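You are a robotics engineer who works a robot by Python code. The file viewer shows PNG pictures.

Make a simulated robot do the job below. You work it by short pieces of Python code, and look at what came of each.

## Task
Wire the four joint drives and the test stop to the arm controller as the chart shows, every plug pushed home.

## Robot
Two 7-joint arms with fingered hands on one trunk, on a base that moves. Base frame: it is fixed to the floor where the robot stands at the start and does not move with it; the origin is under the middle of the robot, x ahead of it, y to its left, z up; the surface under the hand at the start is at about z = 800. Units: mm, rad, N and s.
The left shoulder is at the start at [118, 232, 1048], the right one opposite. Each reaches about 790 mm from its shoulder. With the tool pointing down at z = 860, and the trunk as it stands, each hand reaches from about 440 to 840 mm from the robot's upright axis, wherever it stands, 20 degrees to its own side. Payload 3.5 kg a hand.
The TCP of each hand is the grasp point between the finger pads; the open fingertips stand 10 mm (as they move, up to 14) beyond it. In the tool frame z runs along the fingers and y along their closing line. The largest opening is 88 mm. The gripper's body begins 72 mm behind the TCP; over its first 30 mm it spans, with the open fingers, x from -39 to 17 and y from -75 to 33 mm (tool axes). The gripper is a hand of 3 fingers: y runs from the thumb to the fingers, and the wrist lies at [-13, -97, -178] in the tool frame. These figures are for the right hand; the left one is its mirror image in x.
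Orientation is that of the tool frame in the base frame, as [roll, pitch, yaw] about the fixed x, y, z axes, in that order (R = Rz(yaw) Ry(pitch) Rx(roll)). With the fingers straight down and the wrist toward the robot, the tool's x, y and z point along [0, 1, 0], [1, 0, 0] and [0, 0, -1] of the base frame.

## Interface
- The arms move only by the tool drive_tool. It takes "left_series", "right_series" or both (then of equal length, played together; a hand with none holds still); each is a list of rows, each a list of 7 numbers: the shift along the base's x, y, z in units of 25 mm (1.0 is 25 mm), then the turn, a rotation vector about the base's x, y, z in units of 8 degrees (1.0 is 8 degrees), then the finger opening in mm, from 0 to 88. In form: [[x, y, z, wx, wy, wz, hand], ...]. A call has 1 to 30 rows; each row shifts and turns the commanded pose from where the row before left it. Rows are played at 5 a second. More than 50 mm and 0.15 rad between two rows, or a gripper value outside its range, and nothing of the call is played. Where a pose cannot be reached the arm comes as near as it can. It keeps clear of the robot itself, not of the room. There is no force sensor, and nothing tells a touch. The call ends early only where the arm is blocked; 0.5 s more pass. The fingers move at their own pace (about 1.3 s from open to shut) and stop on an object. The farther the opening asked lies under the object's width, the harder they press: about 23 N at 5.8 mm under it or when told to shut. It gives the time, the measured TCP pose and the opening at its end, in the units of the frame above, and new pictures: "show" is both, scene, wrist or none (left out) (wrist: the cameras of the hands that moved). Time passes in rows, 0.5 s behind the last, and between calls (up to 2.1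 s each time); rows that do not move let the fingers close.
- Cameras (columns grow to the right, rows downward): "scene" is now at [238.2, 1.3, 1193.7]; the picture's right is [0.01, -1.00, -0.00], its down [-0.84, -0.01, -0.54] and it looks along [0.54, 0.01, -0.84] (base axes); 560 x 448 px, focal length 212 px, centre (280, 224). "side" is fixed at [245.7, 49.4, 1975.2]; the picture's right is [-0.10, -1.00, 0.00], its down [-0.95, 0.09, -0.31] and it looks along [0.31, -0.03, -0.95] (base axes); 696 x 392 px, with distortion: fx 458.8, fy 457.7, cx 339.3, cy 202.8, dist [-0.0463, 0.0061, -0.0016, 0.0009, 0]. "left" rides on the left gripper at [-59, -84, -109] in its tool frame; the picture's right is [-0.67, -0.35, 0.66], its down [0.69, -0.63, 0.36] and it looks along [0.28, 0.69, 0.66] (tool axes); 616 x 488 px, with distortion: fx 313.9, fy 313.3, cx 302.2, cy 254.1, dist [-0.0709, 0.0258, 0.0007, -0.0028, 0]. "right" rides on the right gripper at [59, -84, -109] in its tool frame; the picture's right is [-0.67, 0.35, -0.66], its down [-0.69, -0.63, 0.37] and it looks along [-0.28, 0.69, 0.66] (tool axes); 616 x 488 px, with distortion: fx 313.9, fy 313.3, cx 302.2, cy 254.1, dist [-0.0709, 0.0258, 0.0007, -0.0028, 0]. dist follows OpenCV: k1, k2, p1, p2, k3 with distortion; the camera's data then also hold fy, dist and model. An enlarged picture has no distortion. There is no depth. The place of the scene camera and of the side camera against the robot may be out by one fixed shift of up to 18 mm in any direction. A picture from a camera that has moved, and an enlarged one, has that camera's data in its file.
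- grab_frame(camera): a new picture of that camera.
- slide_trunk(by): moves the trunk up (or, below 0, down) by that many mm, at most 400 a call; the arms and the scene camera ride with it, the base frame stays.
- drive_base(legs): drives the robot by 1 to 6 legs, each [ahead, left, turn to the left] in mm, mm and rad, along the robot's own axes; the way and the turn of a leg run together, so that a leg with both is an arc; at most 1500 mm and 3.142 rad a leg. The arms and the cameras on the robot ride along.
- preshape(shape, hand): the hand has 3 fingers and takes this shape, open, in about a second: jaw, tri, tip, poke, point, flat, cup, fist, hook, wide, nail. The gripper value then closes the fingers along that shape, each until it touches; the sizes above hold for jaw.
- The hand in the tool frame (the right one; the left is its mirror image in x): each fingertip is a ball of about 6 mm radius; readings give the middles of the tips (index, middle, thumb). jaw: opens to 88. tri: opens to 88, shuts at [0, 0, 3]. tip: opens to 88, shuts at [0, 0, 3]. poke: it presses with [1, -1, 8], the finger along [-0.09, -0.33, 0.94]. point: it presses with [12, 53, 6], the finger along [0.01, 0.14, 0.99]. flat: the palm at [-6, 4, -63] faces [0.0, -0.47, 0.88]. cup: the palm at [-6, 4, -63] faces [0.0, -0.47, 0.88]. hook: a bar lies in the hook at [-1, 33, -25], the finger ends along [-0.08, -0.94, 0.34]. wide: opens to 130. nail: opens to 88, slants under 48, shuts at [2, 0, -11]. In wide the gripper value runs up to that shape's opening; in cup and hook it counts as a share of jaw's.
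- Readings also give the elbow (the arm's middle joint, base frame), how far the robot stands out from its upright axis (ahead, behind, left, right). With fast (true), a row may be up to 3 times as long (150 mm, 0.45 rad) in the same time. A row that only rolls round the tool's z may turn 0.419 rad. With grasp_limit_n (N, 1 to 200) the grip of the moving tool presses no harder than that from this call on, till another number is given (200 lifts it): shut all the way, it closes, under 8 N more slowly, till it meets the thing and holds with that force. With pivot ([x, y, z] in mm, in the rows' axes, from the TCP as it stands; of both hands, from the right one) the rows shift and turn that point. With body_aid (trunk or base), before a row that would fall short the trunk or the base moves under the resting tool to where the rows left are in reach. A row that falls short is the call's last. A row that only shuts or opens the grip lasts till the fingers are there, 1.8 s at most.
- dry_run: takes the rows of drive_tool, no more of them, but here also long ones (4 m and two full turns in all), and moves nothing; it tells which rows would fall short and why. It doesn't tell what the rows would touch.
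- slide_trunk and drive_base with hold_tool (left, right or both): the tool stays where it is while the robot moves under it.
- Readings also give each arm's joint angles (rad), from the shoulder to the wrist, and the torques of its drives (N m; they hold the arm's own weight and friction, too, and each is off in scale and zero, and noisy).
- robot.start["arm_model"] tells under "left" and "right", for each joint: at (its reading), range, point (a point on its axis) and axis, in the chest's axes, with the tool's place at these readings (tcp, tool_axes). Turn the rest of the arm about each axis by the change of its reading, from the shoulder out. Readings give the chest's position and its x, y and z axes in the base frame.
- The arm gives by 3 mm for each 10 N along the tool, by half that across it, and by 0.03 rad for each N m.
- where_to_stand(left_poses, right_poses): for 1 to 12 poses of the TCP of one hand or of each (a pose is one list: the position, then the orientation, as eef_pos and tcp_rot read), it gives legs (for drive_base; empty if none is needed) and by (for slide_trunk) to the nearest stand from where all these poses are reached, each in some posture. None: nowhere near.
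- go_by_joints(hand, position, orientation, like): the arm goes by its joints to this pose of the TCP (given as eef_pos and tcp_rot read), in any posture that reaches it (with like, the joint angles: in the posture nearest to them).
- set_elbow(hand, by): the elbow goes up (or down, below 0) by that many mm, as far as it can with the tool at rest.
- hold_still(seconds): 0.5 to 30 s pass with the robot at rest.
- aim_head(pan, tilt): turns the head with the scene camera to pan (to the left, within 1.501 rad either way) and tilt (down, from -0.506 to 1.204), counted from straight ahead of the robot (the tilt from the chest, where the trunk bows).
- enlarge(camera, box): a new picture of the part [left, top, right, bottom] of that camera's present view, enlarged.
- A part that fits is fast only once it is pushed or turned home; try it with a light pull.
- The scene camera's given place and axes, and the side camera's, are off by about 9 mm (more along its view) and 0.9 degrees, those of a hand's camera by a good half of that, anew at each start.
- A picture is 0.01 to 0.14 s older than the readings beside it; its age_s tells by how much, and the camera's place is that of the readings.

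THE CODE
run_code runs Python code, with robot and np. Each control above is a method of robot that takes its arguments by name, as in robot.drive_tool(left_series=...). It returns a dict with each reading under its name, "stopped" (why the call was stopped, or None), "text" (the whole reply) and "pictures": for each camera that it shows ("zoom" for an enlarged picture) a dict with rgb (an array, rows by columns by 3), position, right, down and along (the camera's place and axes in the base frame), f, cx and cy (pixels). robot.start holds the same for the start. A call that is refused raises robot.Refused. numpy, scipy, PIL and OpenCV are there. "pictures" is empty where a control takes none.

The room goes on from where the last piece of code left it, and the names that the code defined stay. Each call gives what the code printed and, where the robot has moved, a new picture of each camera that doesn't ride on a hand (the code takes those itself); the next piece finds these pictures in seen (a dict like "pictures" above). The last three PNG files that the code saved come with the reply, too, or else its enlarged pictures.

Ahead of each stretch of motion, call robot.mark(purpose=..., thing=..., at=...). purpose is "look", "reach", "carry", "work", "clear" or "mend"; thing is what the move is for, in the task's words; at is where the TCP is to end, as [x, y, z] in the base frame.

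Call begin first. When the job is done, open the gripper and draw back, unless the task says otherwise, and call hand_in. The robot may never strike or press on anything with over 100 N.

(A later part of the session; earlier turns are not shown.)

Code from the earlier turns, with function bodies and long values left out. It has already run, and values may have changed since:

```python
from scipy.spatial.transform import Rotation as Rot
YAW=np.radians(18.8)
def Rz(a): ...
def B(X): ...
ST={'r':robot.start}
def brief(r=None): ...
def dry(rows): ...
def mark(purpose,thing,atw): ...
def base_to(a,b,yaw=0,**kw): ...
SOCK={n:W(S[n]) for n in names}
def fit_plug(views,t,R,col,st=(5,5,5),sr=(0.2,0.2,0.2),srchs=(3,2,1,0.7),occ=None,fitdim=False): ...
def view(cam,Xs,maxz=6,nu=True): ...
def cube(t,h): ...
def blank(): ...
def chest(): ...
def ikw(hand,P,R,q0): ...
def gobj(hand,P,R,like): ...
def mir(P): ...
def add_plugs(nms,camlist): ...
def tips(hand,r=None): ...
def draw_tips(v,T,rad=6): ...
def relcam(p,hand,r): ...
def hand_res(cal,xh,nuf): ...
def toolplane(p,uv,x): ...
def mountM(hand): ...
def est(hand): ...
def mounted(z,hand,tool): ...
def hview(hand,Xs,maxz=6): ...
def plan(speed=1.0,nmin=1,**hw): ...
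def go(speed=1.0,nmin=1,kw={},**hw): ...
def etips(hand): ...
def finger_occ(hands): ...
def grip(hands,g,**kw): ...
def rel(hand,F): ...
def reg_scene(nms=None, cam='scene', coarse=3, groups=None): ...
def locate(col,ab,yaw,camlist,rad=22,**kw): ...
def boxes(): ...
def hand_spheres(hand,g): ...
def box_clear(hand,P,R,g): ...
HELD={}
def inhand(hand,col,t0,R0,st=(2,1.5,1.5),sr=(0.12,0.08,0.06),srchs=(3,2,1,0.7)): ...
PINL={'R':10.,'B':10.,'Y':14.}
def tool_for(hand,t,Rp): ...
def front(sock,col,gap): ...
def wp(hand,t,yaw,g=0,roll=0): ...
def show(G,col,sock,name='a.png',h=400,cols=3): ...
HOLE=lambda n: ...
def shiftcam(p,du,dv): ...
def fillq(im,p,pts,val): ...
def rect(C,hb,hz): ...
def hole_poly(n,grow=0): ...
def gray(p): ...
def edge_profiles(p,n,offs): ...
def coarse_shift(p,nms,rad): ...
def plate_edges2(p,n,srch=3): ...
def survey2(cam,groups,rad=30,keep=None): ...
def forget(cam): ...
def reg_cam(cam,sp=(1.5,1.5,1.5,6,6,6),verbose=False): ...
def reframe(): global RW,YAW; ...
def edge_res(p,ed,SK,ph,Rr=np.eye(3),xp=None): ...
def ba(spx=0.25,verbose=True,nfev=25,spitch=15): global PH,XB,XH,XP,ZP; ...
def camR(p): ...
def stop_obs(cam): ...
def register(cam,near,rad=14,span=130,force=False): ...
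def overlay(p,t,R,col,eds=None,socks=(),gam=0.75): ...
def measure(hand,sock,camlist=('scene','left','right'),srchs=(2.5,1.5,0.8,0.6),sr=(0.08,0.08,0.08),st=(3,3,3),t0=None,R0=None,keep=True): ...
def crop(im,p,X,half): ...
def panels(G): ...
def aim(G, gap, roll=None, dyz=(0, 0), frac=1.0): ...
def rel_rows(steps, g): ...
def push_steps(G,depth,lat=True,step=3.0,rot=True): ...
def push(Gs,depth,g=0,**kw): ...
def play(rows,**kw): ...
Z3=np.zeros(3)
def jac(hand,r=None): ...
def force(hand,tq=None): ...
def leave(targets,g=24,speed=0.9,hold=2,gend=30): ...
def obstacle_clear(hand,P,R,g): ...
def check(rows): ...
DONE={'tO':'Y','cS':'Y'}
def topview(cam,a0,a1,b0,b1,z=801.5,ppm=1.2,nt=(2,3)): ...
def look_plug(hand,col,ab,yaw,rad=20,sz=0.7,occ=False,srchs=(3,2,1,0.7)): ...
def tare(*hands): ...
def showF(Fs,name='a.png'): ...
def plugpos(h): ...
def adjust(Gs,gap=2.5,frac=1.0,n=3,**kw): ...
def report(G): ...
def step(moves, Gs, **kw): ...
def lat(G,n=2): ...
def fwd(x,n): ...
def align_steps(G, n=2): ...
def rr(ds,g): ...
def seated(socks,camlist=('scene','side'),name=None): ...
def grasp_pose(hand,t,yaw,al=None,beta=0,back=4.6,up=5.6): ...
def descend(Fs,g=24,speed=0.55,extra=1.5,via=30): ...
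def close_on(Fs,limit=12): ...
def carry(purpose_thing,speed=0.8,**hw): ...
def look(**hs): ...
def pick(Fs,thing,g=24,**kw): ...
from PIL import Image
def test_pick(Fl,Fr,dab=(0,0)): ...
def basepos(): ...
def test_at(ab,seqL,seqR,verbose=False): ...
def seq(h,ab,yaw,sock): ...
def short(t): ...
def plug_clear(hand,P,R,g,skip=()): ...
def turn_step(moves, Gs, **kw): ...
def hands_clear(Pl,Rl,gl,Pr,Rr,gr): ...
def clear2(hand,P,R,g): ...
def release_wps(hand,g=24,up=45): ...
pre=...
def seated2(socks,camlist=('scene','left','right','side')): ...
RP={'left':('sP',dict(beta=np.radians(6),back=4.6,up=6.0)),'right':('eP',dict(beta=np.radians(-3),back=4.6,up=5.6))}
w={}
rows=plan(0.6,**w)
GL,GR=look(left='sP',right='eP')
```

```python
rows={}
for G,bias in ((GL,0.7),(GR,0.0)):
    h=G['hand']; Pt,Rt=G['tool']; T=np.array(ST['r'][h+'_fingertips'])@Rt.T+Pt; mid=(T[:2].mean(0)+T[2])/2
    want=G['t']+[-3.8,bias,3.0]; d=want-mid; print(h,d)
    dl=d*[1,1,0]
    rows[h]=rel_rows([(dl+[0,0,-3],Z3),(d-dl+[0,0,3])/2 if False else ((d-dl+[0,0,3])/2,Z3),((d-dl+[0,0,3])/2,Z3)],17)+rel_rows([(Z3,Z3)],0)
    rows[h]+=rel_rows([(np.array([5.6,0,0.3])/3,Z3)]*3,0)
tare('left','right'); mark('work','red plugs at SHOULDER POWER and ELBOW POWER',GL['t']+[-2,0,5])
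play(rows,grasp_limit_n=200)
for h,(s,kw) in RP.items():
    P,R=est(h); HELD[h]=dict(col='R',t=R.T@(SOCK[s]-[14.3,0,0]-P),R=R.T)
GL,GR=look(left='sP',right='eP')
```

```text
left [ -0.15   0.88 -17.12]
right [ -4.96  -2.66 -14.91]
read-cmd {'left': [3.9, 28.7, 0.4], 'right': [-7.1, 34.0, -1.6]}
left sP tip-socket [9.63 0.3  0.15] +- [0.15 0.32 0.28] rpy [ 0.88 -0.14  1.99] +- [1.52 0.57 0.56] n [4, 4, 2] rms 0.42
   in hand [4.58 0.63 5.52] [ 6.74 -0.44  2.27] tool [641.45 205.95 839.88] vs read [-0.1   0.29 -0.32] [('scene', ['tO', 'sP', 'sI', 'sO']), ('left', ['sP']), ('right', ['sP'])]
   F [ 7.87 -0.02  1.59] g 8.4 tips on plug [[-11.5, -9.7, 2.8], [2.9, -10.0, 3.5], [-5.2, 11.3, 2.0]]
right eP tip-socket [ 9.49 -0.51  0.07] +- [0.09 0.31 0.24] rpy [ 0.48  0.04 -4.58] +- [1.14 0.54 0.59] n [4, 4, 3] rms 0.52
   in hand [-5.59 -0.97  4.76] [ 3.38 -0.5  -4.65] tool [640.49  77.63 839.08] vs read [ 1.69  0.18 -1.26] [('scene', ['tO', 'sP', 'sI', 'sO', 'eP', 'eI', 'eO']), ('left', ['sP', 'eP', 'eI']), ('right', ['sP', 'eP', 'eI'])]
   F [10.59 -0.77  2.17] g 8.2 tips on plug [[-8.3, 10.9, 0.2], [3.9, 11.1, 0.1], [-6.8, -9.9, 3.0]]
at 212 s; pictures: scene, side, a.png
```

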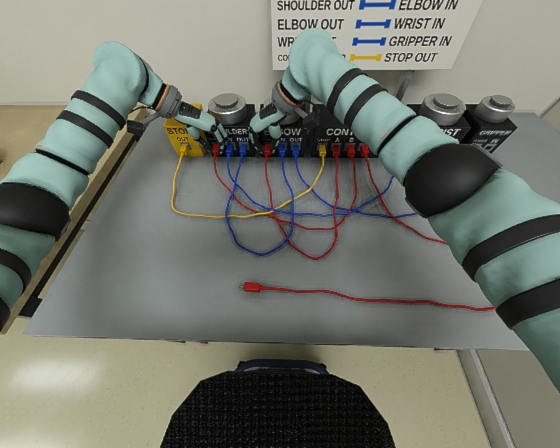

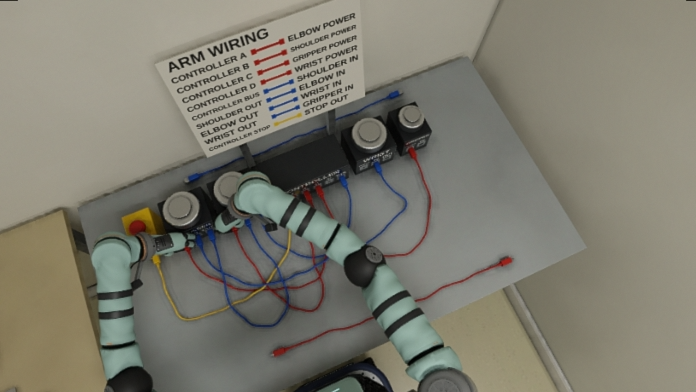

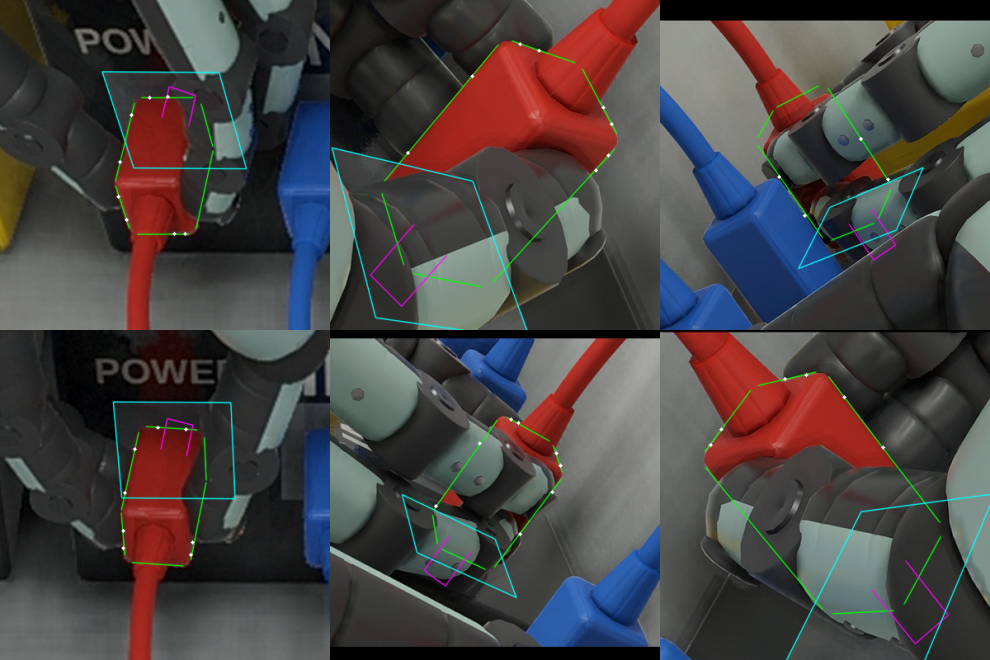

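```python
GL,GR=step({'left':[np.array([1.0,1.0,0]),np.array([0,0,0]),np.array([-2.2,0,0.3])],'right':[np.array([0.5,-1.5,0]),np.array([0,-1.0,0]),np.array([-2.4,0,0.3])]},[GL,GR])
```

```text
read-cmd {'left': [6.1, 27.6, -0.1], 'right': [-5.7, 34.0, -0.5]}
left sP tip-socket [ 9.69  0.   -0.02] +- [0.69 0.5  0.61] rpy [-0.55  0.47 -0.18] +- [1.59 0.68 0.61] n [5, 4, 0] rms 0.18
   in hand [2.46 0.62 4.9 ] [5.44 0.43 0.06] tool [643.65 206.5  839.6 ] vs read [ 1.17  0.99 -0.41] [('scene', ['tO', 'sP', 'sI', 'sO']), ('left', ['sP']), ('right', ['sP'])]
   F [2.75 0.01 0.42] g 10.3 tips on plug [[-8.0, -9.7, 1.5], [5.4, -10.1, 3.0], [-5.1, 10.7, 2.4]]
right eP tip-socket [ 9.78 -0.15 -0.22] +- [0.1  0.3  0.25] rpy [-0.37  1.7  -1.29] +- [1.09 0.57 0.56] n [4, 3, 4] rms 0.42
   in hand [-6.19 -0.33  5.17] [ 2.35  1.26 -1.27] tool [640.07  75.99 839.83] vs read [ 1.81  1.01 -1.91] [('scene', ['tO', 'sP', 'sI', 'sO', 'eP', 'eI', 'eO']), ('left', ['sP', 'eP']), ('right', ['sP', 'eP', 'eI'])]
   F [ 7.9  -3.67  2.59] g 8.1 tips on plug [[-8.3, 10.7, 0.5], [3.9, 10.3, 0.8], [-6.2, -9.8, 2.9]]
at 213 s; pictures: scene, side, a.png
```

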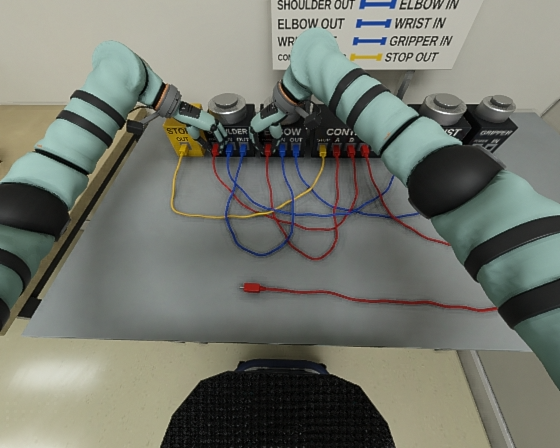

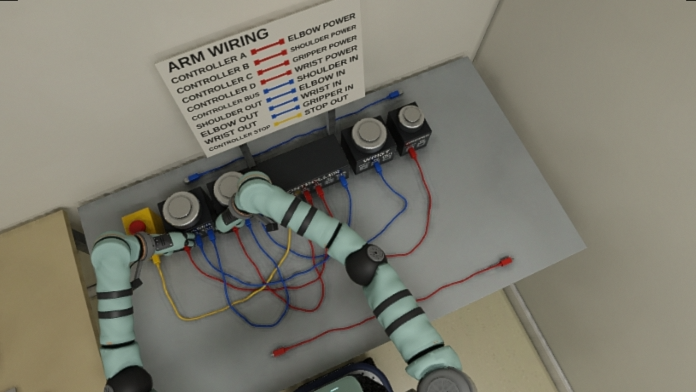

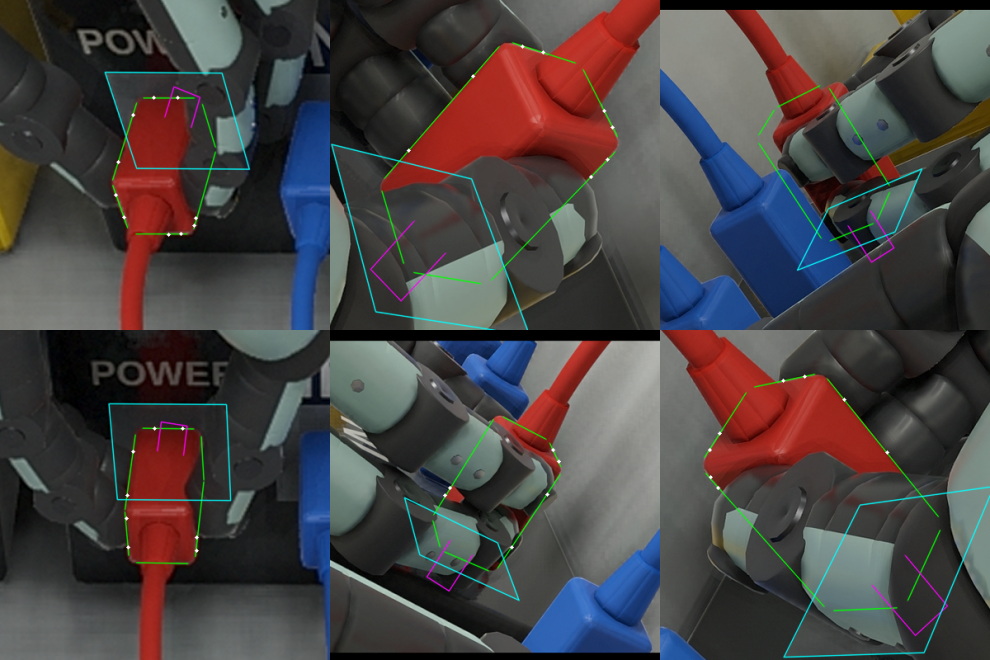

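```python
Fl=locate('R',(312,90),np.radians(90),['scene','side']); Fr=locate('R',(284,-520),np.radians(-92),['side'])
Fl['col']=Fr['col']='R'; showF([Fl,Fr])
for ab in [(-150,-200),(-165,-200),(-180,-200),(-165,-170),(-150,-170),(-165,-220)]:
    print(ab,short(test_at(ab,seq('left',Fl['t'][:2],np.degrees(Fl['yaw']),'cD')[:3],seq('right',Fr['t'][:2],np.degrees(Fr['yaw']),'wP')[:3])))
for ab in [(-20,-200),(-20,-240),(-5,-240),(-5,-200)]:
    print(ab,short(test_at(ab,seq('left',Fl['t'][:2],90,'cD')[3:],seq('right',Fr['t'][:2],-90,'wP')[3:])))
```

```text
R [314.02  87.16 805.86] 87.3 ['scene', 'side'] [5, 3] 0.27
R [ 284.99 -526.03  805.92] -92.4 ['side'] [5] 0.18
(-150, -200) OK
(-165, -200) OK
(-180, -200) OK
(-165, -170) OK
(-150, -170) OK
(-165, -220) OK
(-20, -200) OK
(-20, -240) OK
(-5, -240) OK
(-5, -200) OK
at 213 s; pictures: scene, side, a.png
```

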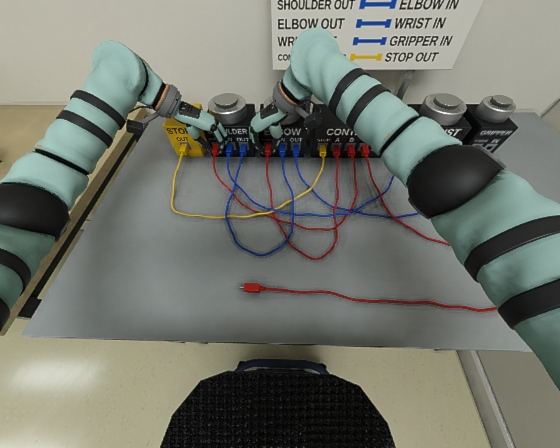

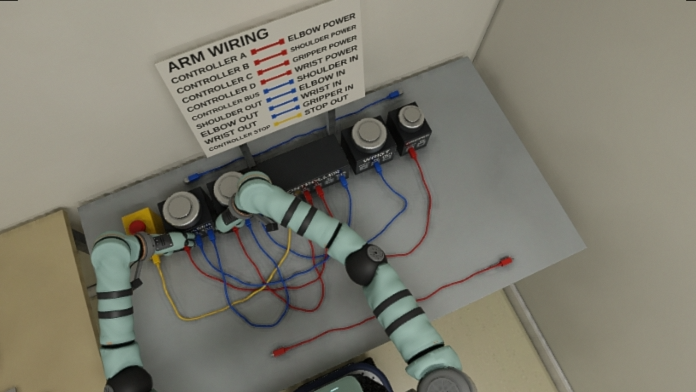

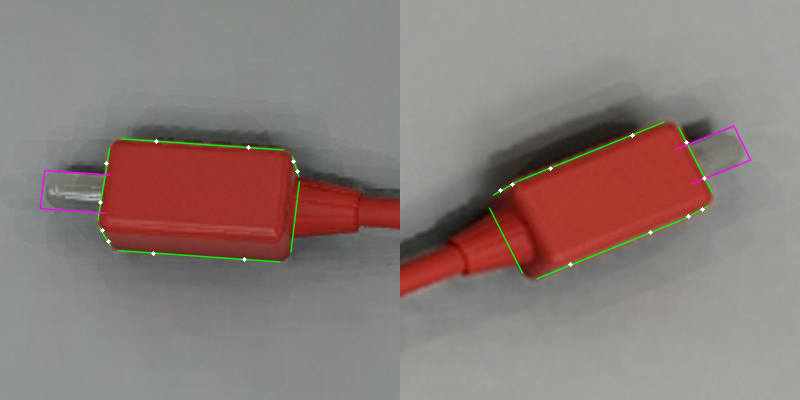

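```python
tgt=np.array([-165,-195.]); d=np.r_[tgt-basepos(),0]
hov={}
for h,F in (('left',Fl),('right',Fr)):
    P,R=grasp_pose(h,F['t'],F['yaw']); hov[h]=[(P+[0,0,90]-d,R,26)]
rows=leave(hov,g={'left':16.5,'right':17},hold=1)
rows['left']=rel_rows([(np.array([-0.3,0,0]),Z3)],0)+rows['left']; rows['right']=rel_rows([(np.array([-2.2,0.8,0.0]),Z3)],0)+rows['right']
txt=dry(rows); print(len(rows['left']),txt.split('\n')[0],check(rows)); assert 'short' not in txt
print(np.array(rows['left'][:6])[:,:3]*25)
mark('clear','red plugs at SHOULDER POWER and ELBOW POWER',hov['left'][0][0]); play(rows); brief()
_=seated2(['tO','sP','sI','sO','eP','eI','eO'],('scene','side','left'))
mark('reach','red cable for CONTROLLER D - WRIST POWER',hov['left'][0][0]+d); base_to(*tgt); brief()
Fl=look_plug('left','R',Fl['t'],Fl['yaw']); Fr=look_plug('right','R',Fr['t'],Fr['yaw']); showF([Fl,Fr])
```

```text
17 every row is in reach {'left': (np.float64(-1.9), 0), 'right': (np.float64(6.9), 0), 'hands': 53, 'span': 604}
[[ -0.28  -0.09   0.  ]
 [  0.     0.     0.  ]
 [ -2.78  -0.92  13.37]
 [-14.83  -3.91  29.34]
 [-15.66   3.18   3.68]
 [-15.5    3.82   1.33]]
read-cmd {'left': [8.6, 29.4, -0.5], 'right': [-3.1, 30.8, -1.4]}
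left [459.71 311.61 900.7 ] g 24.2 q [ 0.98  1.52 -0.48  2.37  1.62 -1.75  1.57] elb [ 206.66  547.84 1044.3 ]
right [ 429.51 -295.68  900.5 ] g 23.8 q [ 0.95  1.92 -0.61  2.44  1.55 -1.32  1.49] elb [ 134.26 -486.94 1131.3 ]
base [-22.68  32.75] 0.03 t 217.8 stopped None
tO gap 0.61 +- 0.2 edge gap 0.52 tip yz [-0.14  0.21] rpy [ 1.3 -0.5 -0.4] [4, 5, 4] 0.2
sP gap 0.27 +- 0.12 edge gap 0.18 tip yz [0.06 0.25] rpy [-0.5 -0.6 -0.2] [6, 5, 6] 0.38
sI gap 0.56 +- 0.11 edge gap 0.2 tip yz [0.26 0.37] rpy [-0.2 -2.1  1.5] [6, 5, 6] 0.39
sO gap 0.36 +- 0.11 edge gap 0.2 tip yz [0.12 0.3 ] rpy [ 0.9 -0.6 -1. ] [6, 5, 6] 0.35
eP gap 0.5 +- 0.3 edge gap 0.19 tip yz [0.59 0.28] rpy [ 0.2 -0.5  2.7] [5, 5] 0.48
eI gap 0.46 +- 0.28 edge gap 0.33 tip yz [0.14 0.15] rpy [-1.7  0.2  1. ] [5, 5] 0.45
eO gap 0.75 +- 0.28 edge gap 0.62 tip yz [-0.02 -0.26] rpy [ 0.6  0.9 -0.4] [5, 5] 0.38
left [316.97  74.17 901.6 ] g 24.2 q [ 0.98  1.52 -0.48  2.37  1.63 -1.75  1.56] elb [  63.2   309.48 1044.5 ]
right [ 287.19 -534.1   902.1 ] g 23.8 q [ 0.96  1.92 -0.61  2.44  1.55 -1.32  1.49] elb [  -7.36 -726.12 1135.5 ]
base [-161.3  -207.52] 0.43 t 220.2 stopped None
left R [315.54  86.75 806.22] 87.4 [5] 0.26 sd [0.23 0.26 0.54] hand off [-0.27 -7.77 89.77]
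right R [ 286.27 -525.7   806.4 ] -92.5 [5] 0.39 sd [0.23 0.21 0.53] hand off [ -0.46 -13.31  89.46]
at 220 s; pictures: scene, side, a.png
```

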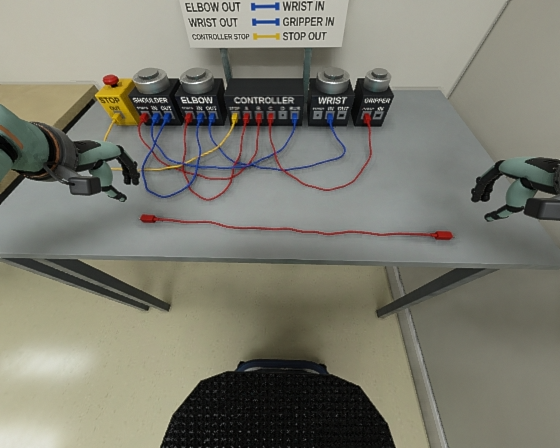

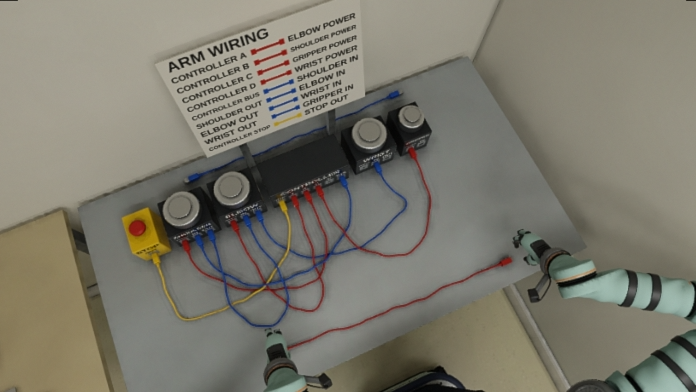

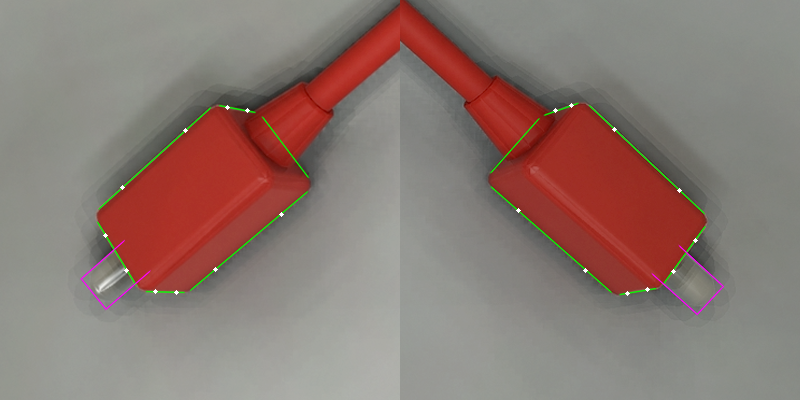

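```python
Fl['kw']=dict(up=6.0,back=4.8); Fr['kw']=dict(up=5.8,back=4.8)
F2=pick({'left':Fl,'right':Fr},'red cable for CONTROLLER D - WRIST POWER',g=25); brief()
```

```text
every row is in reach {'left': (np.float64(303.2), 4), 'right': (np.float64(332.2), 4), 'hands': 411, 'span': 609}
read-cmd {'left': [-135.4, -207.1, -2.4], 'right': [-144.3, -206.5, -2.3]}
left R [314.82  86.77 805.87] 87.8 [5] 0.29 sd [0.31 0.28 0.4 ] hand off [-0.05  1.05 -0.2 ]
right R [ 285.93 -525.45  805.68] -92.9 [4] 0.27 sd [0.44 0.34 0.56] hand off [1.07 0.97 0.64]
read-cmd {'left': [-135.7, -206.9, -1.0], 'right': [-143.7, -206.6, -0.8]}
left in hand [4.59 0.42 7.56] roll,pitch,yaw [-0.19 -0.24  1.87] [4] 0.36 sd [0.49 0.35 0.63] [1.9  1.77 1.48]
   g 11.4 force [ 0.3  -0.1  -0.33] tips on plug [[-9.3, -9.8, 3.7], [2.7, -10.3, 5.4], [-4.6, 11.2, 5.1]]
right in hand [-4.18  0.33  6.93] roll,pitch,yaw [-1.32 -0.13  0.04] [4] 0.23 sd [0.49 0.35 0.6 ] [2.01 1.76 1.59]
   g 10.6 force [ 0.24 -0.17  0.37] tips on plug [[-7.7, 10.1, 2.9], [4.4, 10.6, 5.0], [-4.9, -11.9, 4.6]]
left [315.43  81.94 813.3 ] g 11.4 q [ 0.76  1.42 -0.55  2.36  1.28 -1.61  1.54] elb [ 48.32 313.22 993.8 ]
right [ 289.01 -520.91  813.4 ] g 10.6 q [ 0.81  1.69 -0.72  2.45  1.2  -1.41  1.69] elb [  29.18 -733.12 1067.3 ]
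base [-161.14 -207.37] 0.43 t 223.6 stopped None
at 224 s; pictures: scene, side, a.png
```

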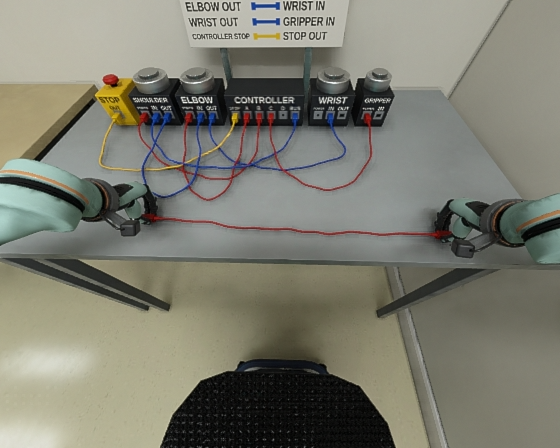

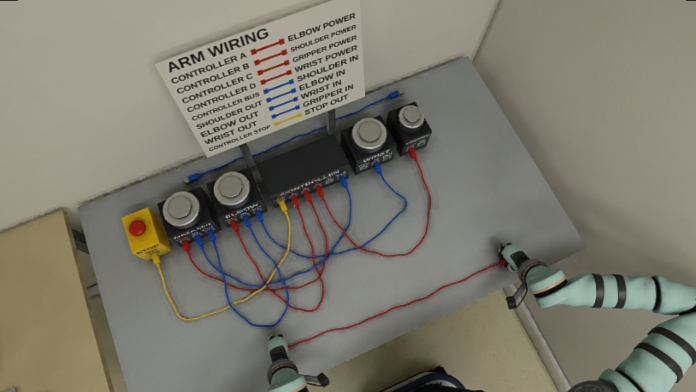

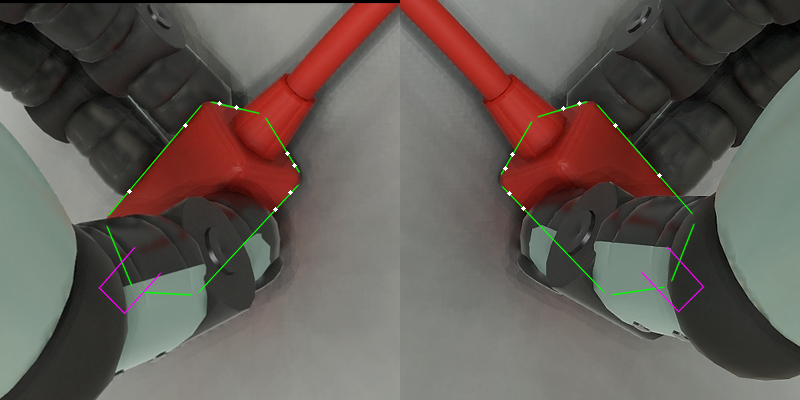

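```python
F4=locate('B',(839,-475),np.radians(-90),['side']); F4['col']='B'
F4l=locate('B',(826,136),np.radians(90),['side']); F4l['col']='B'
Image.fromarray(topview('side',640,900,-780,200,ppm=1.3,nt=(1,4))).save('a.png')
def pose_b(P,R): 
    Rb=Rz(YAW)@R; return [float(x) for x in [*B(P),*Rot.from_matrix(Rb).as_euler('xyz')]]
for be in (0,8,15):
    P,R=grasp_pose('right',F4['t'],F4['yaw'],beta=np.radians(be))
    r=robot.where_to_stand(right_poses=[pose_b(P,R),pose_b(P+[0,0,100],R)]); print(be,r['text'][:300])
print(ST['r']['stands out'],ST['r']['chest position'],ST['r']['trunk travel left (down, up)'])
```

```text
B [ 844.09 -479.63  805.94] -88.7 ['side'] [5] 0.16
B [831.23 134.58 805.91] 91.4 ['side'] [5] 0.21
0 legs: [[300.0, 0.0, 0.0], [0.0, 0.0, 0.262]]
by: 0.0
8 legs: [[300.0, 0.0, 0.0], [0.0, 0.0, 0.262]]
by: 0.0
15 legs: [[300.0, 0.0, 0.0]]
by: 0.0
[524.0, 245.0, 584.0, 598.0] [-35.5, -228.0, 1041.9] [-128.0, 327.0]
at 224 s; pictures: scene, side, a.png
```

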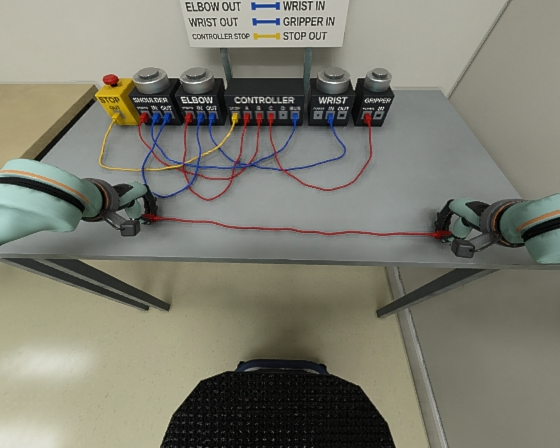

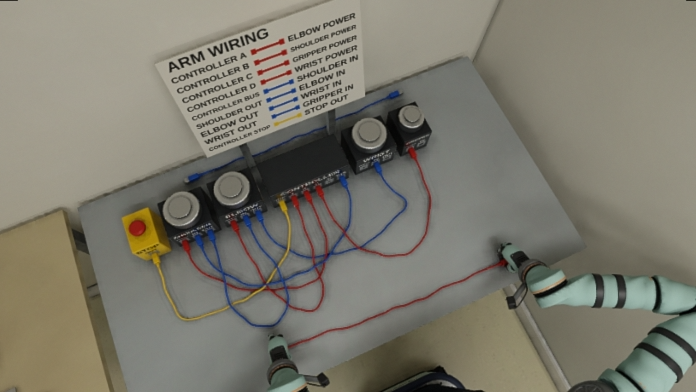

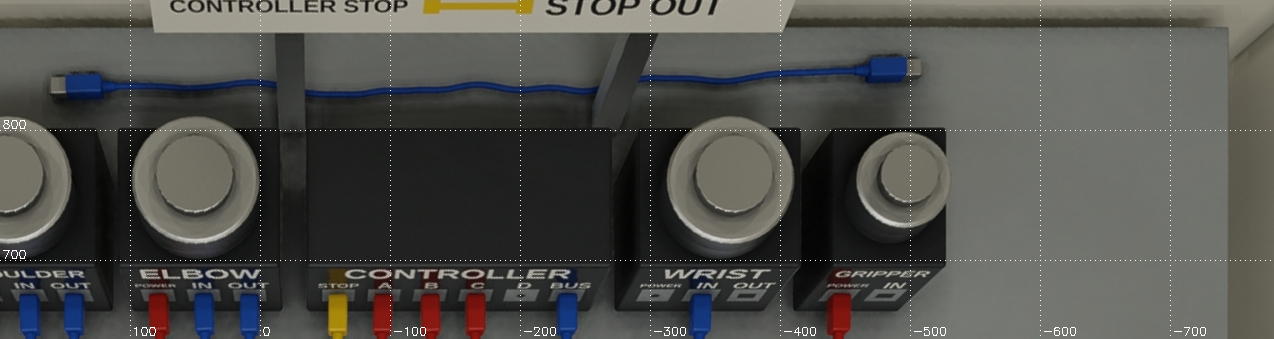

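```python
tl=front('cD','R',6); tr_=front('wP','R',6)
mark('carry','red cable CONTROLLER D - WRIST POWER',wp('left',tl,0)[0])
P,R=est('left'); Lw=[(P+[1,-3,16],R,0),(P+[12,-12,65],R,0),(P+[35,-35,135],Rz(np.radians(-8))@R,0)]
P,R=est('right'); Rw=[(P+[2,3,16],R,0),(P+[20,10,65],R,0),(P+[60,30,135],Rz(np.radians(12))@R,0)]
rows=plan(0.8,left=Lw,right=Rw); txt=dry(rows); print(txt.split('\n')[0]); assert 'short' not in txt
play(rows); base_to(-18,-212); brief()
Gs=[inhand(h,'R',HELD[h]['t'],HELD[h]['R'],st=(2,2,2),sr=(0.05,0.06,0.12)) for h in ('left','right')]
for G in Gs: G['col']='R'
showF(Gs)
for h in HELD: print(((np.array(ST['r'][h+'_fingertips'])-HELD[h]['t'])@HELD[h]['R']).round(1).tolist())
```

```text
every row is in reach
read-cmd {'left': [-134.8, -207.6, 1.7], 'right': [-144.5, -207.1, -0.6]}
left [497.15  36.55 950.5 ] g 12.3 q [ 1.23  1.39 -0.53  2.22  1.78 -1.85  1.43] elb [ 254.72  284.23 1044.  ]
right [ 490.16 -500.68  946.2 ] g 10.0 q [ 1.19  1.6  -0.58  2.22  1.76 -1.61  1.28] elb [ 209.63 -723.96 1082.  ]
base [ -16.27 -210.6 ] 0.03 t 227.2 stopped None
left in hand [5.23 0.52 7.83] roll,pitch,yaw [ 0.45 -1.18 -0.51] [4] 0.2 sd [0.72 0.35 0.85] [1.97 2.24 1.81]
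right in hand [-4.69  0.36  7.15] roll,pitch,yaw [-2.21 -1.65  1.59] [4] 0.18 sd [0.74 0.33 0.84] [2.02 2.31 2.07]
[[-9.5, -9.0, 4.4], [2.6, -10.0, 5.7], [-5.0, 11.7, 5.2]]
[[-7.9, 10.2, 3.4], [4.3, 10.3, 5.2], [-5.6, -11.9, 4.7]]
at 228 s; pictures: scene, side, a.png
```

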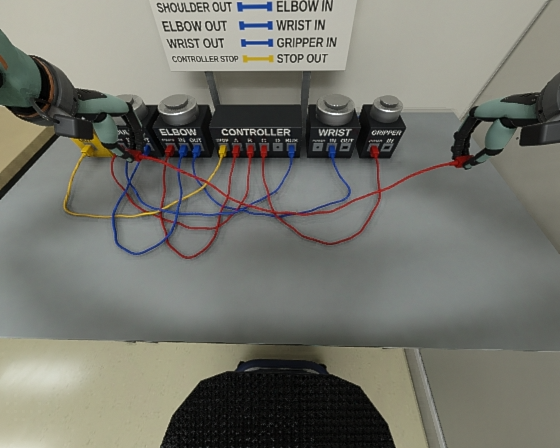

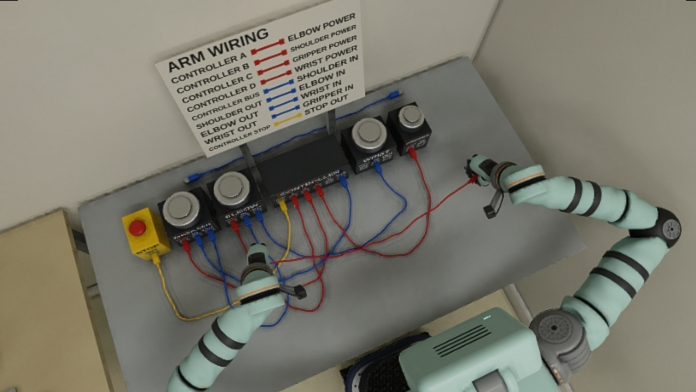

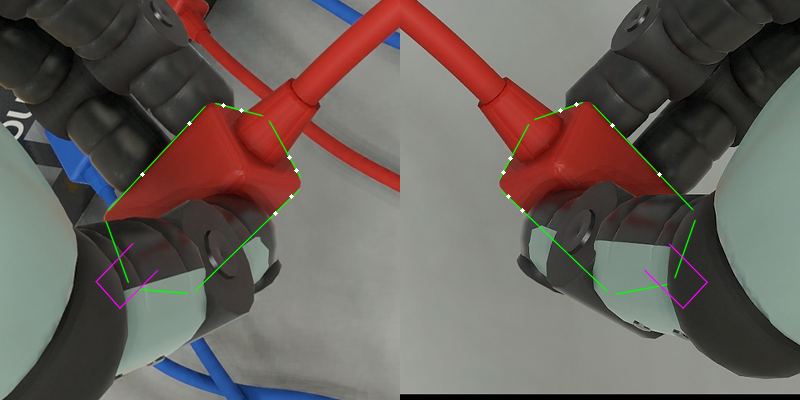

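```python
Lw=[wp('left',np.array([505,-70,975]),55), wp('left',np.array([560,-165,935]),18), wp('left',tl+[-32,2,34],4), wp('left',tl+[-10,0,3],0), wp('left',tl,0)]
Rw=[wp('right',np.array([505,-420,975]),-52), wp('right',np.array([560,-328,935]),-18), wp('right',tr_+[-32,-2,34],-4), wp('right',tr_+[-10,0,3],0), wp('right',tr_,0)]
print(plug_clear('left',*wp('left',SOCK['cD']-[14.3,0,0],0)[:2],12),plug_clear('right',*wp('right',SOCK['wP']-[14.3,0,0],0)[:2],10),clear2('right',*wp('right',SOCK['wP']-[12.3,0,0],0)[:2],11))
carry('red cable CONTROLLER D - WRIST POWER',left=Lw,right=Rw)
GL,GR=look(left='cD',right='wP'); brief()
```

```text
{'cU': 3.5, 'cC': 4.9} {'wI': 5.2} {'cylwI': (np.float64(1.8), [-27.0, -10.0, -90.0, 12.0]), 'face': (np.float64(-0.1), [-12.0, 29.0, -46.0, 9.0])}
14 every row is in reach {'left': (np.float64(19.1), 13), 'right': (np.float64(12.4), 13), 'hands': 23, 'span': 518}
read-cmd {'left': [9.5, -213.4, -1.3], 'right': [-1.3, -218.4, -1.7]}
left q [ 1.4   0.43 -0.52  1.11  1.84 -1.71 -0.37]
right q [ 1.38  0.64 -0.62  1.16  2.04 -1.64 -0.46]
left cD tip-socket [-8.39  3.61 -3.05] +- [0.12 0.19 0.25] rpy [-0.23  0.17  1.75] +- [0.94 0.56 0.38] n [5, 4, 3] rms 0.3
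   in hand [ 4.45 -0.07  6.78] [ 0.47 -1.09  0.88] tool [ 623.53 -193.    838.26] vs read [-0.33 -0.84 -1.08] [('scene', ['cA', 'cB', 'cC', 'cD', 'cU', 'wP']), ('left', ['cC', 'cU']), ('right', ['cB', 'wP'])]
   F [0. 0. 0.] g 12.4 tips on plug [[-9.5, -9.6, 2.8], [3.2, -10.7, 4.7], [-4.6, 11.2, 4.0]]
right wP tip-socket [-4.08 -4.6   2.14] +- [0.1  0.24 0.21] rpy [-1.57 -1.38 -1.54] +- [1.09 0.42 0.45] n [4, 4, 4] rms 0.33
   in hand [-4.51 -0.6   5.76] [-3.76 -3.11  0.1 ] tool [ 627.94 -299.47  841.85] vs read [ 0.27 -0.85 -0.59] [('scene', ['cA', 'cB', 'cC', 'cD', 'cU', 'wP', 'wI', 'wO']), ('left', ['cC', 'cU', 'wI']), ('right', ['cB', 'wP', 'wI'])]
   F [0. 0. 0.] g 9.9 tips on plug [[-7.8, 11.0, 2.6], [4.4, 11.3, 4.1], [-4.9, -11.1, 3.2]]
left [ 623.34 -193.23  840.4 ] g 12.4 q [ 1.4   0.43 -0.52  1.11  1.84 -1.71 -0.37] elb [379.7  57.8 938.9]
right [ 628.93 -297.94  842.5 ] g 9.9 q [ 1.38  0.64 -0.62  1.16  2.04 -1.64 -0.46] elb [ 370.72 -538.8   954.8 ]
base [ -16.49 -210.63] 0.03 t 232.2 stopped None
at 232 s; pictures: scene, side, a.png
```

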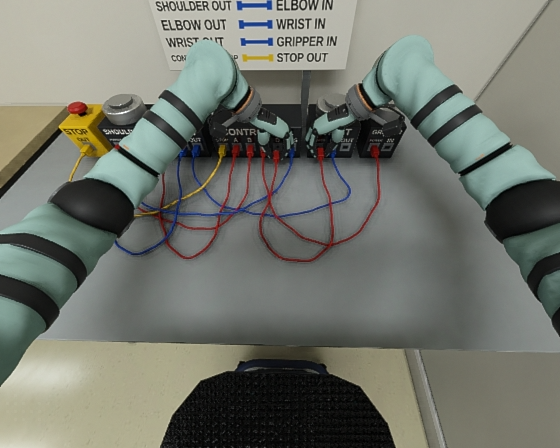

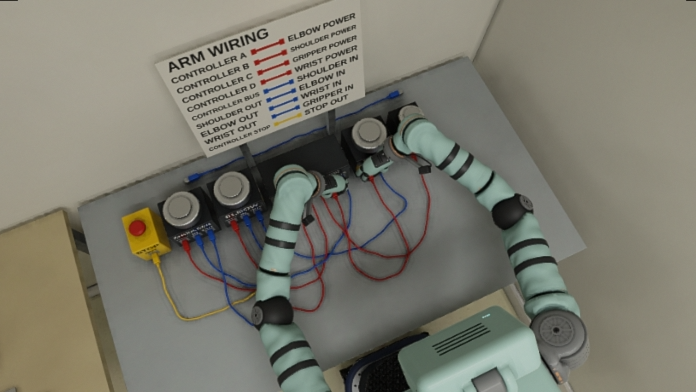

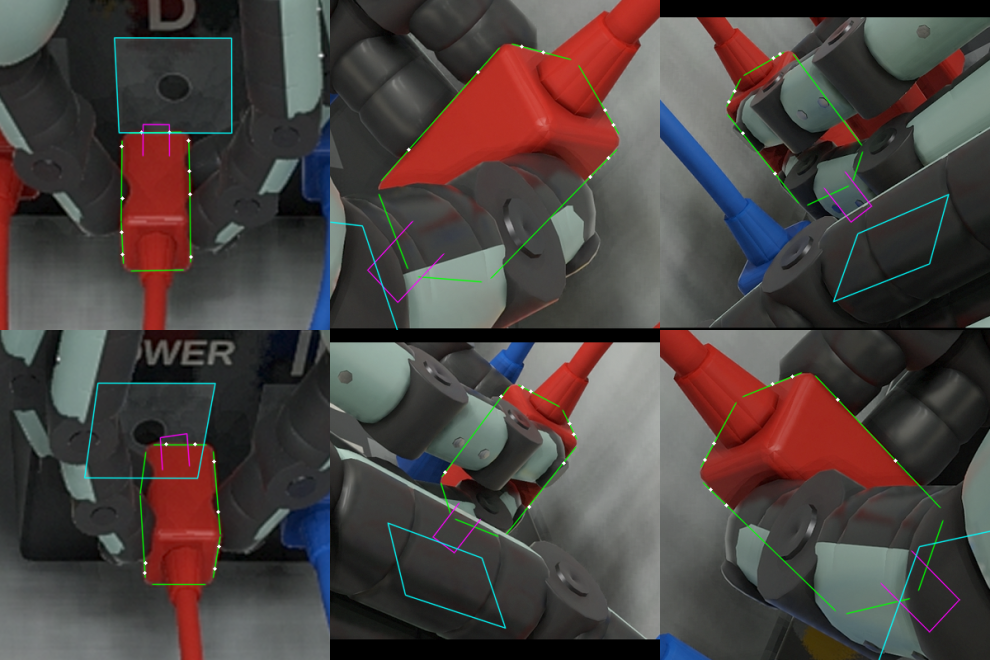

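```python
GL,GR=adjust([GL,GR],gap=2.6,frac=0.4)
```

```text
read-cmd {'left': [11.1, -214.9, -0.4], 'right': [-2.8, -217.9, -0.2]}
left cD tip-socket [-1.52 -0.24  1.59] +- [0.12 0.17 0.23] rpy [-0.24 -0.1   1.89] +- [0.82 0.49 0.34] n [7, 4, 4] rms 0.45
   in hand [ 4.32 -0.17  6.74] [ 0.32 -1.34  1.89] tool [ 630.53 -196.94  842.76] vs read [-0.72 -0.09 -0.5 ] [('scene', ['cA', 'cB', 'cC', 'cD', 'cU', 'wP']), ('left', ['cC', 'cD', 'cU']), ('right', ['wP'])]
   asked [ 5.77 -3.26  3.02] tool miss [ 1.22 -0.69  1.48] F [ 0.37 -0.7  -1.  ] g 12.4 tips on plug [[-9.6, -9.5, 2.8], [3.2, -10.8, 4.7], [-4.9, 10.5, 4.1]]
right wP tip-socket [-3.87  1.7   1.47] +- [0.08 0.24 0.21] rpy [-1.23 -0.88 -0.76] +- [1.18 0.45 0.46] n [4, 4, 4] rms 0.36
   in hand [-4.45 -0.61  5.67] [-3.4  -3.27  0.45] tool [ 628.27 -293.52  841.36] vs read [ 0.63  0.33 -0.72] [('scene', ['cA', 'cB', 'cC', 'cD', 'cU', 'wP', 'wI', 'wO']), ('left', ['cC', 'cD', 'cU']), ('right', ['wP', 'wI'])]
   asked [ 1.51  4.29 -1.86] tool miss [-1.19  1.66  1.37] F [-0.44 -0.46  0.24] g 9.9 tips on plug [[-7.7, 11.1, 2.4], [4.6, 11.4, 3.9], [-4.9, -11.1, 3.2]]
at 233 s; pictures: scene, side, a.png
```

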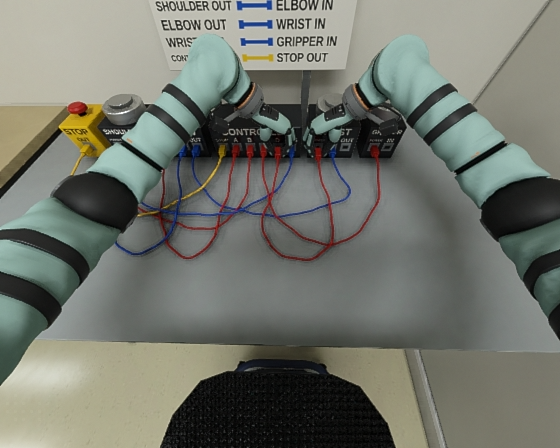

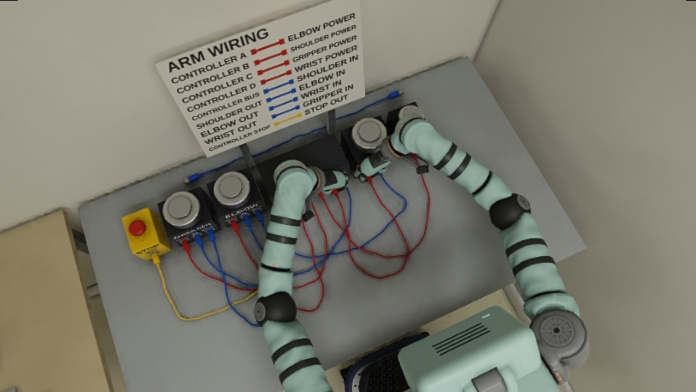

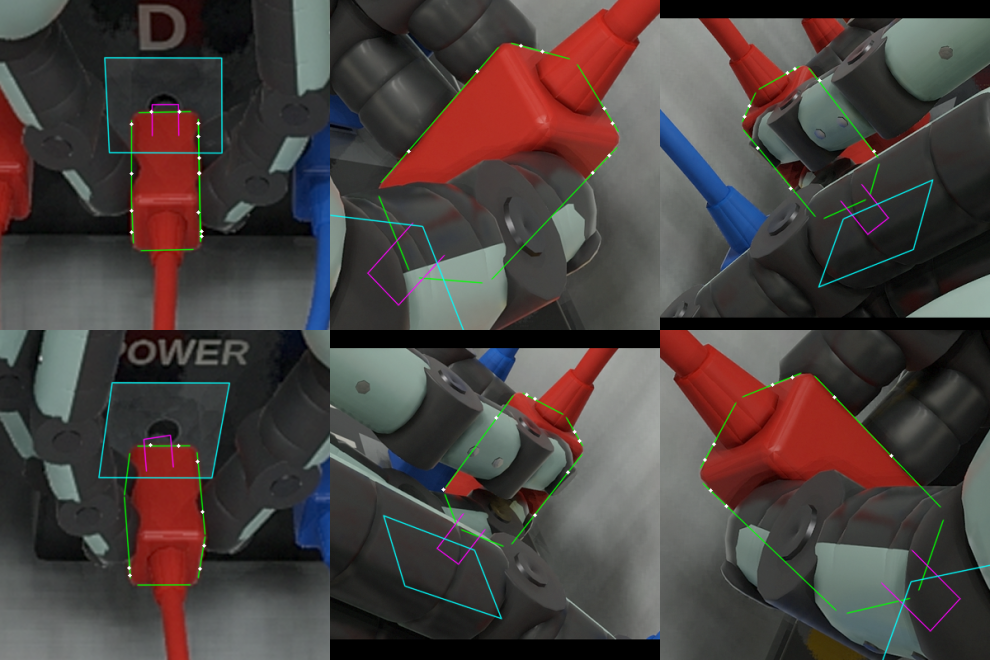

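```python
mark('work','red plugs into CONTROLLER D and WRIST POWER',est('left')[0]+[12,0,-1])
GL,GR=step({'left':[np.array([0,0.2,-1.5])/2]*2,'right':[np.array([1.8,-1.6,-1.4])/2]*2},[GL,GR])
```

```text
read-cmd {'left': [10.1, -215.0, 0.9], 'right': [-2.8, -215.7, 0.1]}
left cD tip-socket [-2.2  -1.33  1.21] +- [0.11 0.19 0.24] rpy [ 0.78 -0.06  0.92] +- [0.84 0.52 0.37] n [6, 4, 4] rms 0.43
   in hand [ 4.32 -0.06  6.86] [ 1.42 -1.3   0.87] tool [ 629.83 -197.51  842.52] vs read [-0.46 -0.68 -0.61] [('scene', ['cA', 'cB', 'cC', 'cD', 'cU', 'wP']), ('left', ['cC', 'cD', 'cU']), ('right', ['cC', 'wP'])]
   F [-0.34 -0.54 -1.16] g 11.9 tips on plug [[-9.4, -9.5, 3.1], [3.4, -10.6, 5.0], [-4.4, 11.3, 4.0]]
right wP tip-socket [-2.38  0.91 -0.61] +- [0.08 0.23 0.2 ] rpy [-1.29 -0.65 -1.31] +- [1.15 0.44 0.44] n [4, 4, 4] rms 0.39
   in hand [-3.91 -0.83  5.73] [-3.46 -3.06 -0.23] tool [ 630.3  -293.88  839.49] vs read [ 0.87 -0.63 -1.44] [('scene', ['cA', 'cB', 'cC', 'cD', 'cU', 'wP', 'wI', 'wO']), ('left', ['cC', 'cD', 'cU', 'wI']), ('right', ['cC', 'wP', 'wI'])]
   F [-0.75 -0.39  0.22] g 9.8 tips on plug [[-8.3, 10.5, 3.1], [4.9, 11.6, 4.1], [-4.3, -10.9, 3.3]]
at 235 s; pictures: scene, side, a.png
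```

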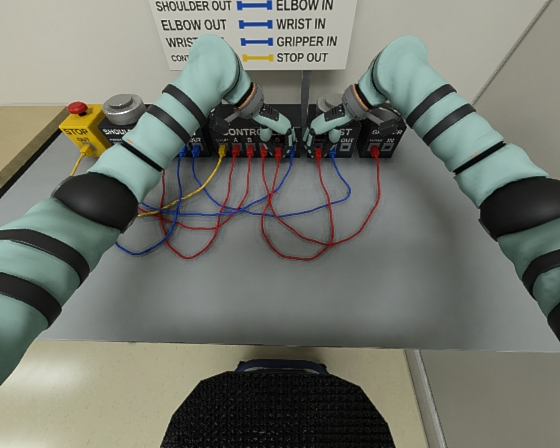

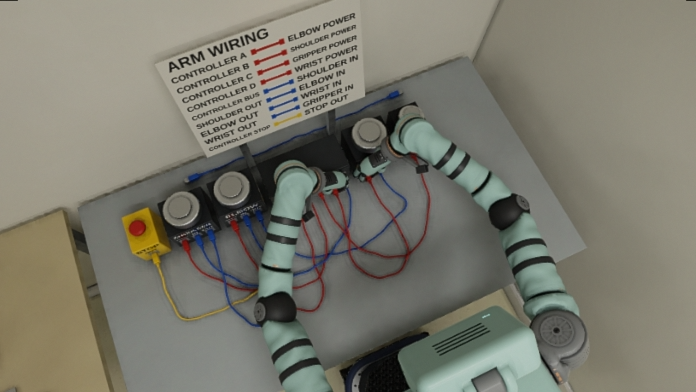

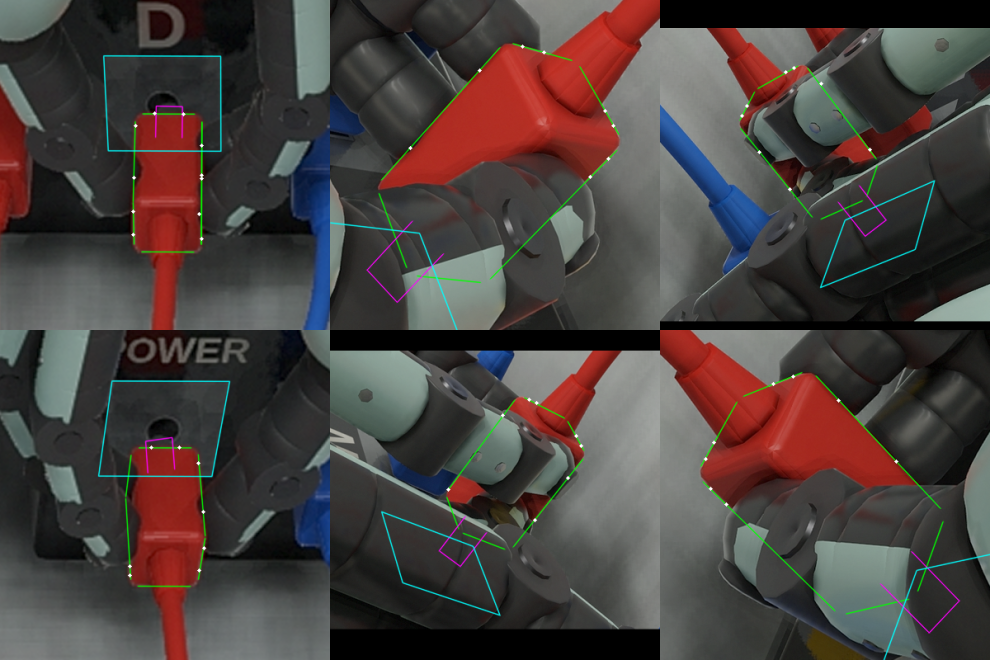

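```python
GL,GR=step({'left':[np.array([0.9,1.6,-1.2])/2]*2,'right':[np.array([1.0,-0.9,0.6])/2]*2},[GL,GR])
```

```text
read-cmd {'left': [9.4, -215.1, 0.6], 'right': [-3.2, -216.0, -1.0]}
left cD tip-socket [-2.34 -0.08 -0.09] +- [0.1  0.19 0.24] rpy [ 0.77 -0.34  0.99] +- [0.83 0.52 0.37] n [6, 4, 4] rms 0.42
   in hand [ 4.28 -0.14  6.81] [ 1.45 -1.46  1.06] tool [ 629.72 -196.35  841.05] vs read [-0.73 -1.04 -0.57] [('scene', ['cA', 'cB', 'cC', 'cD', 'cU', 'wP']), ('left', ['cC', 'cD', 'cU']), ('right', ['cB', 'cC', 'wP'])]
   F [ 0.59 -1.34 -3.03] g 11.9 tips on plug [[-9.4, -9.6, 3.1], [3.4, -10.7, 5.0], [-4.3, 11.2, 3.9]]
right wP tip-socket [-2.1  -0.44 -0.21] +- [0.08 0.23 0.2 ] rpy [-1.35 -0.71 -1.38] +- [1.12 0.44 0.44] n [4, 4, 4] rms 0.4
   in hand [-3.91 -0.81  5.76] [-3.51 -3.12 -0.29] tool [ 630.58 -295.23  839.9 ] vs read [ 0.53 -0.71 -0.58] [('scene', ['cA', 'cB', 'cC', 'cD', 'cU', 'wP', 'wI', 'wO']), ('left', ['cC', 'cD', 'cU', 'wI']), ('right', ['cB', 'cC', 'wP', 'wI'])]
   F [-0.58 -0.2  -0.15] g 9.8 tips on plug [[-8.3, 10.5, 3.2], [4.9, 11.6, 4.1], [-4.2, -10.9, 3.3]]
at 235 s; pictures: scene, side, a.png
```

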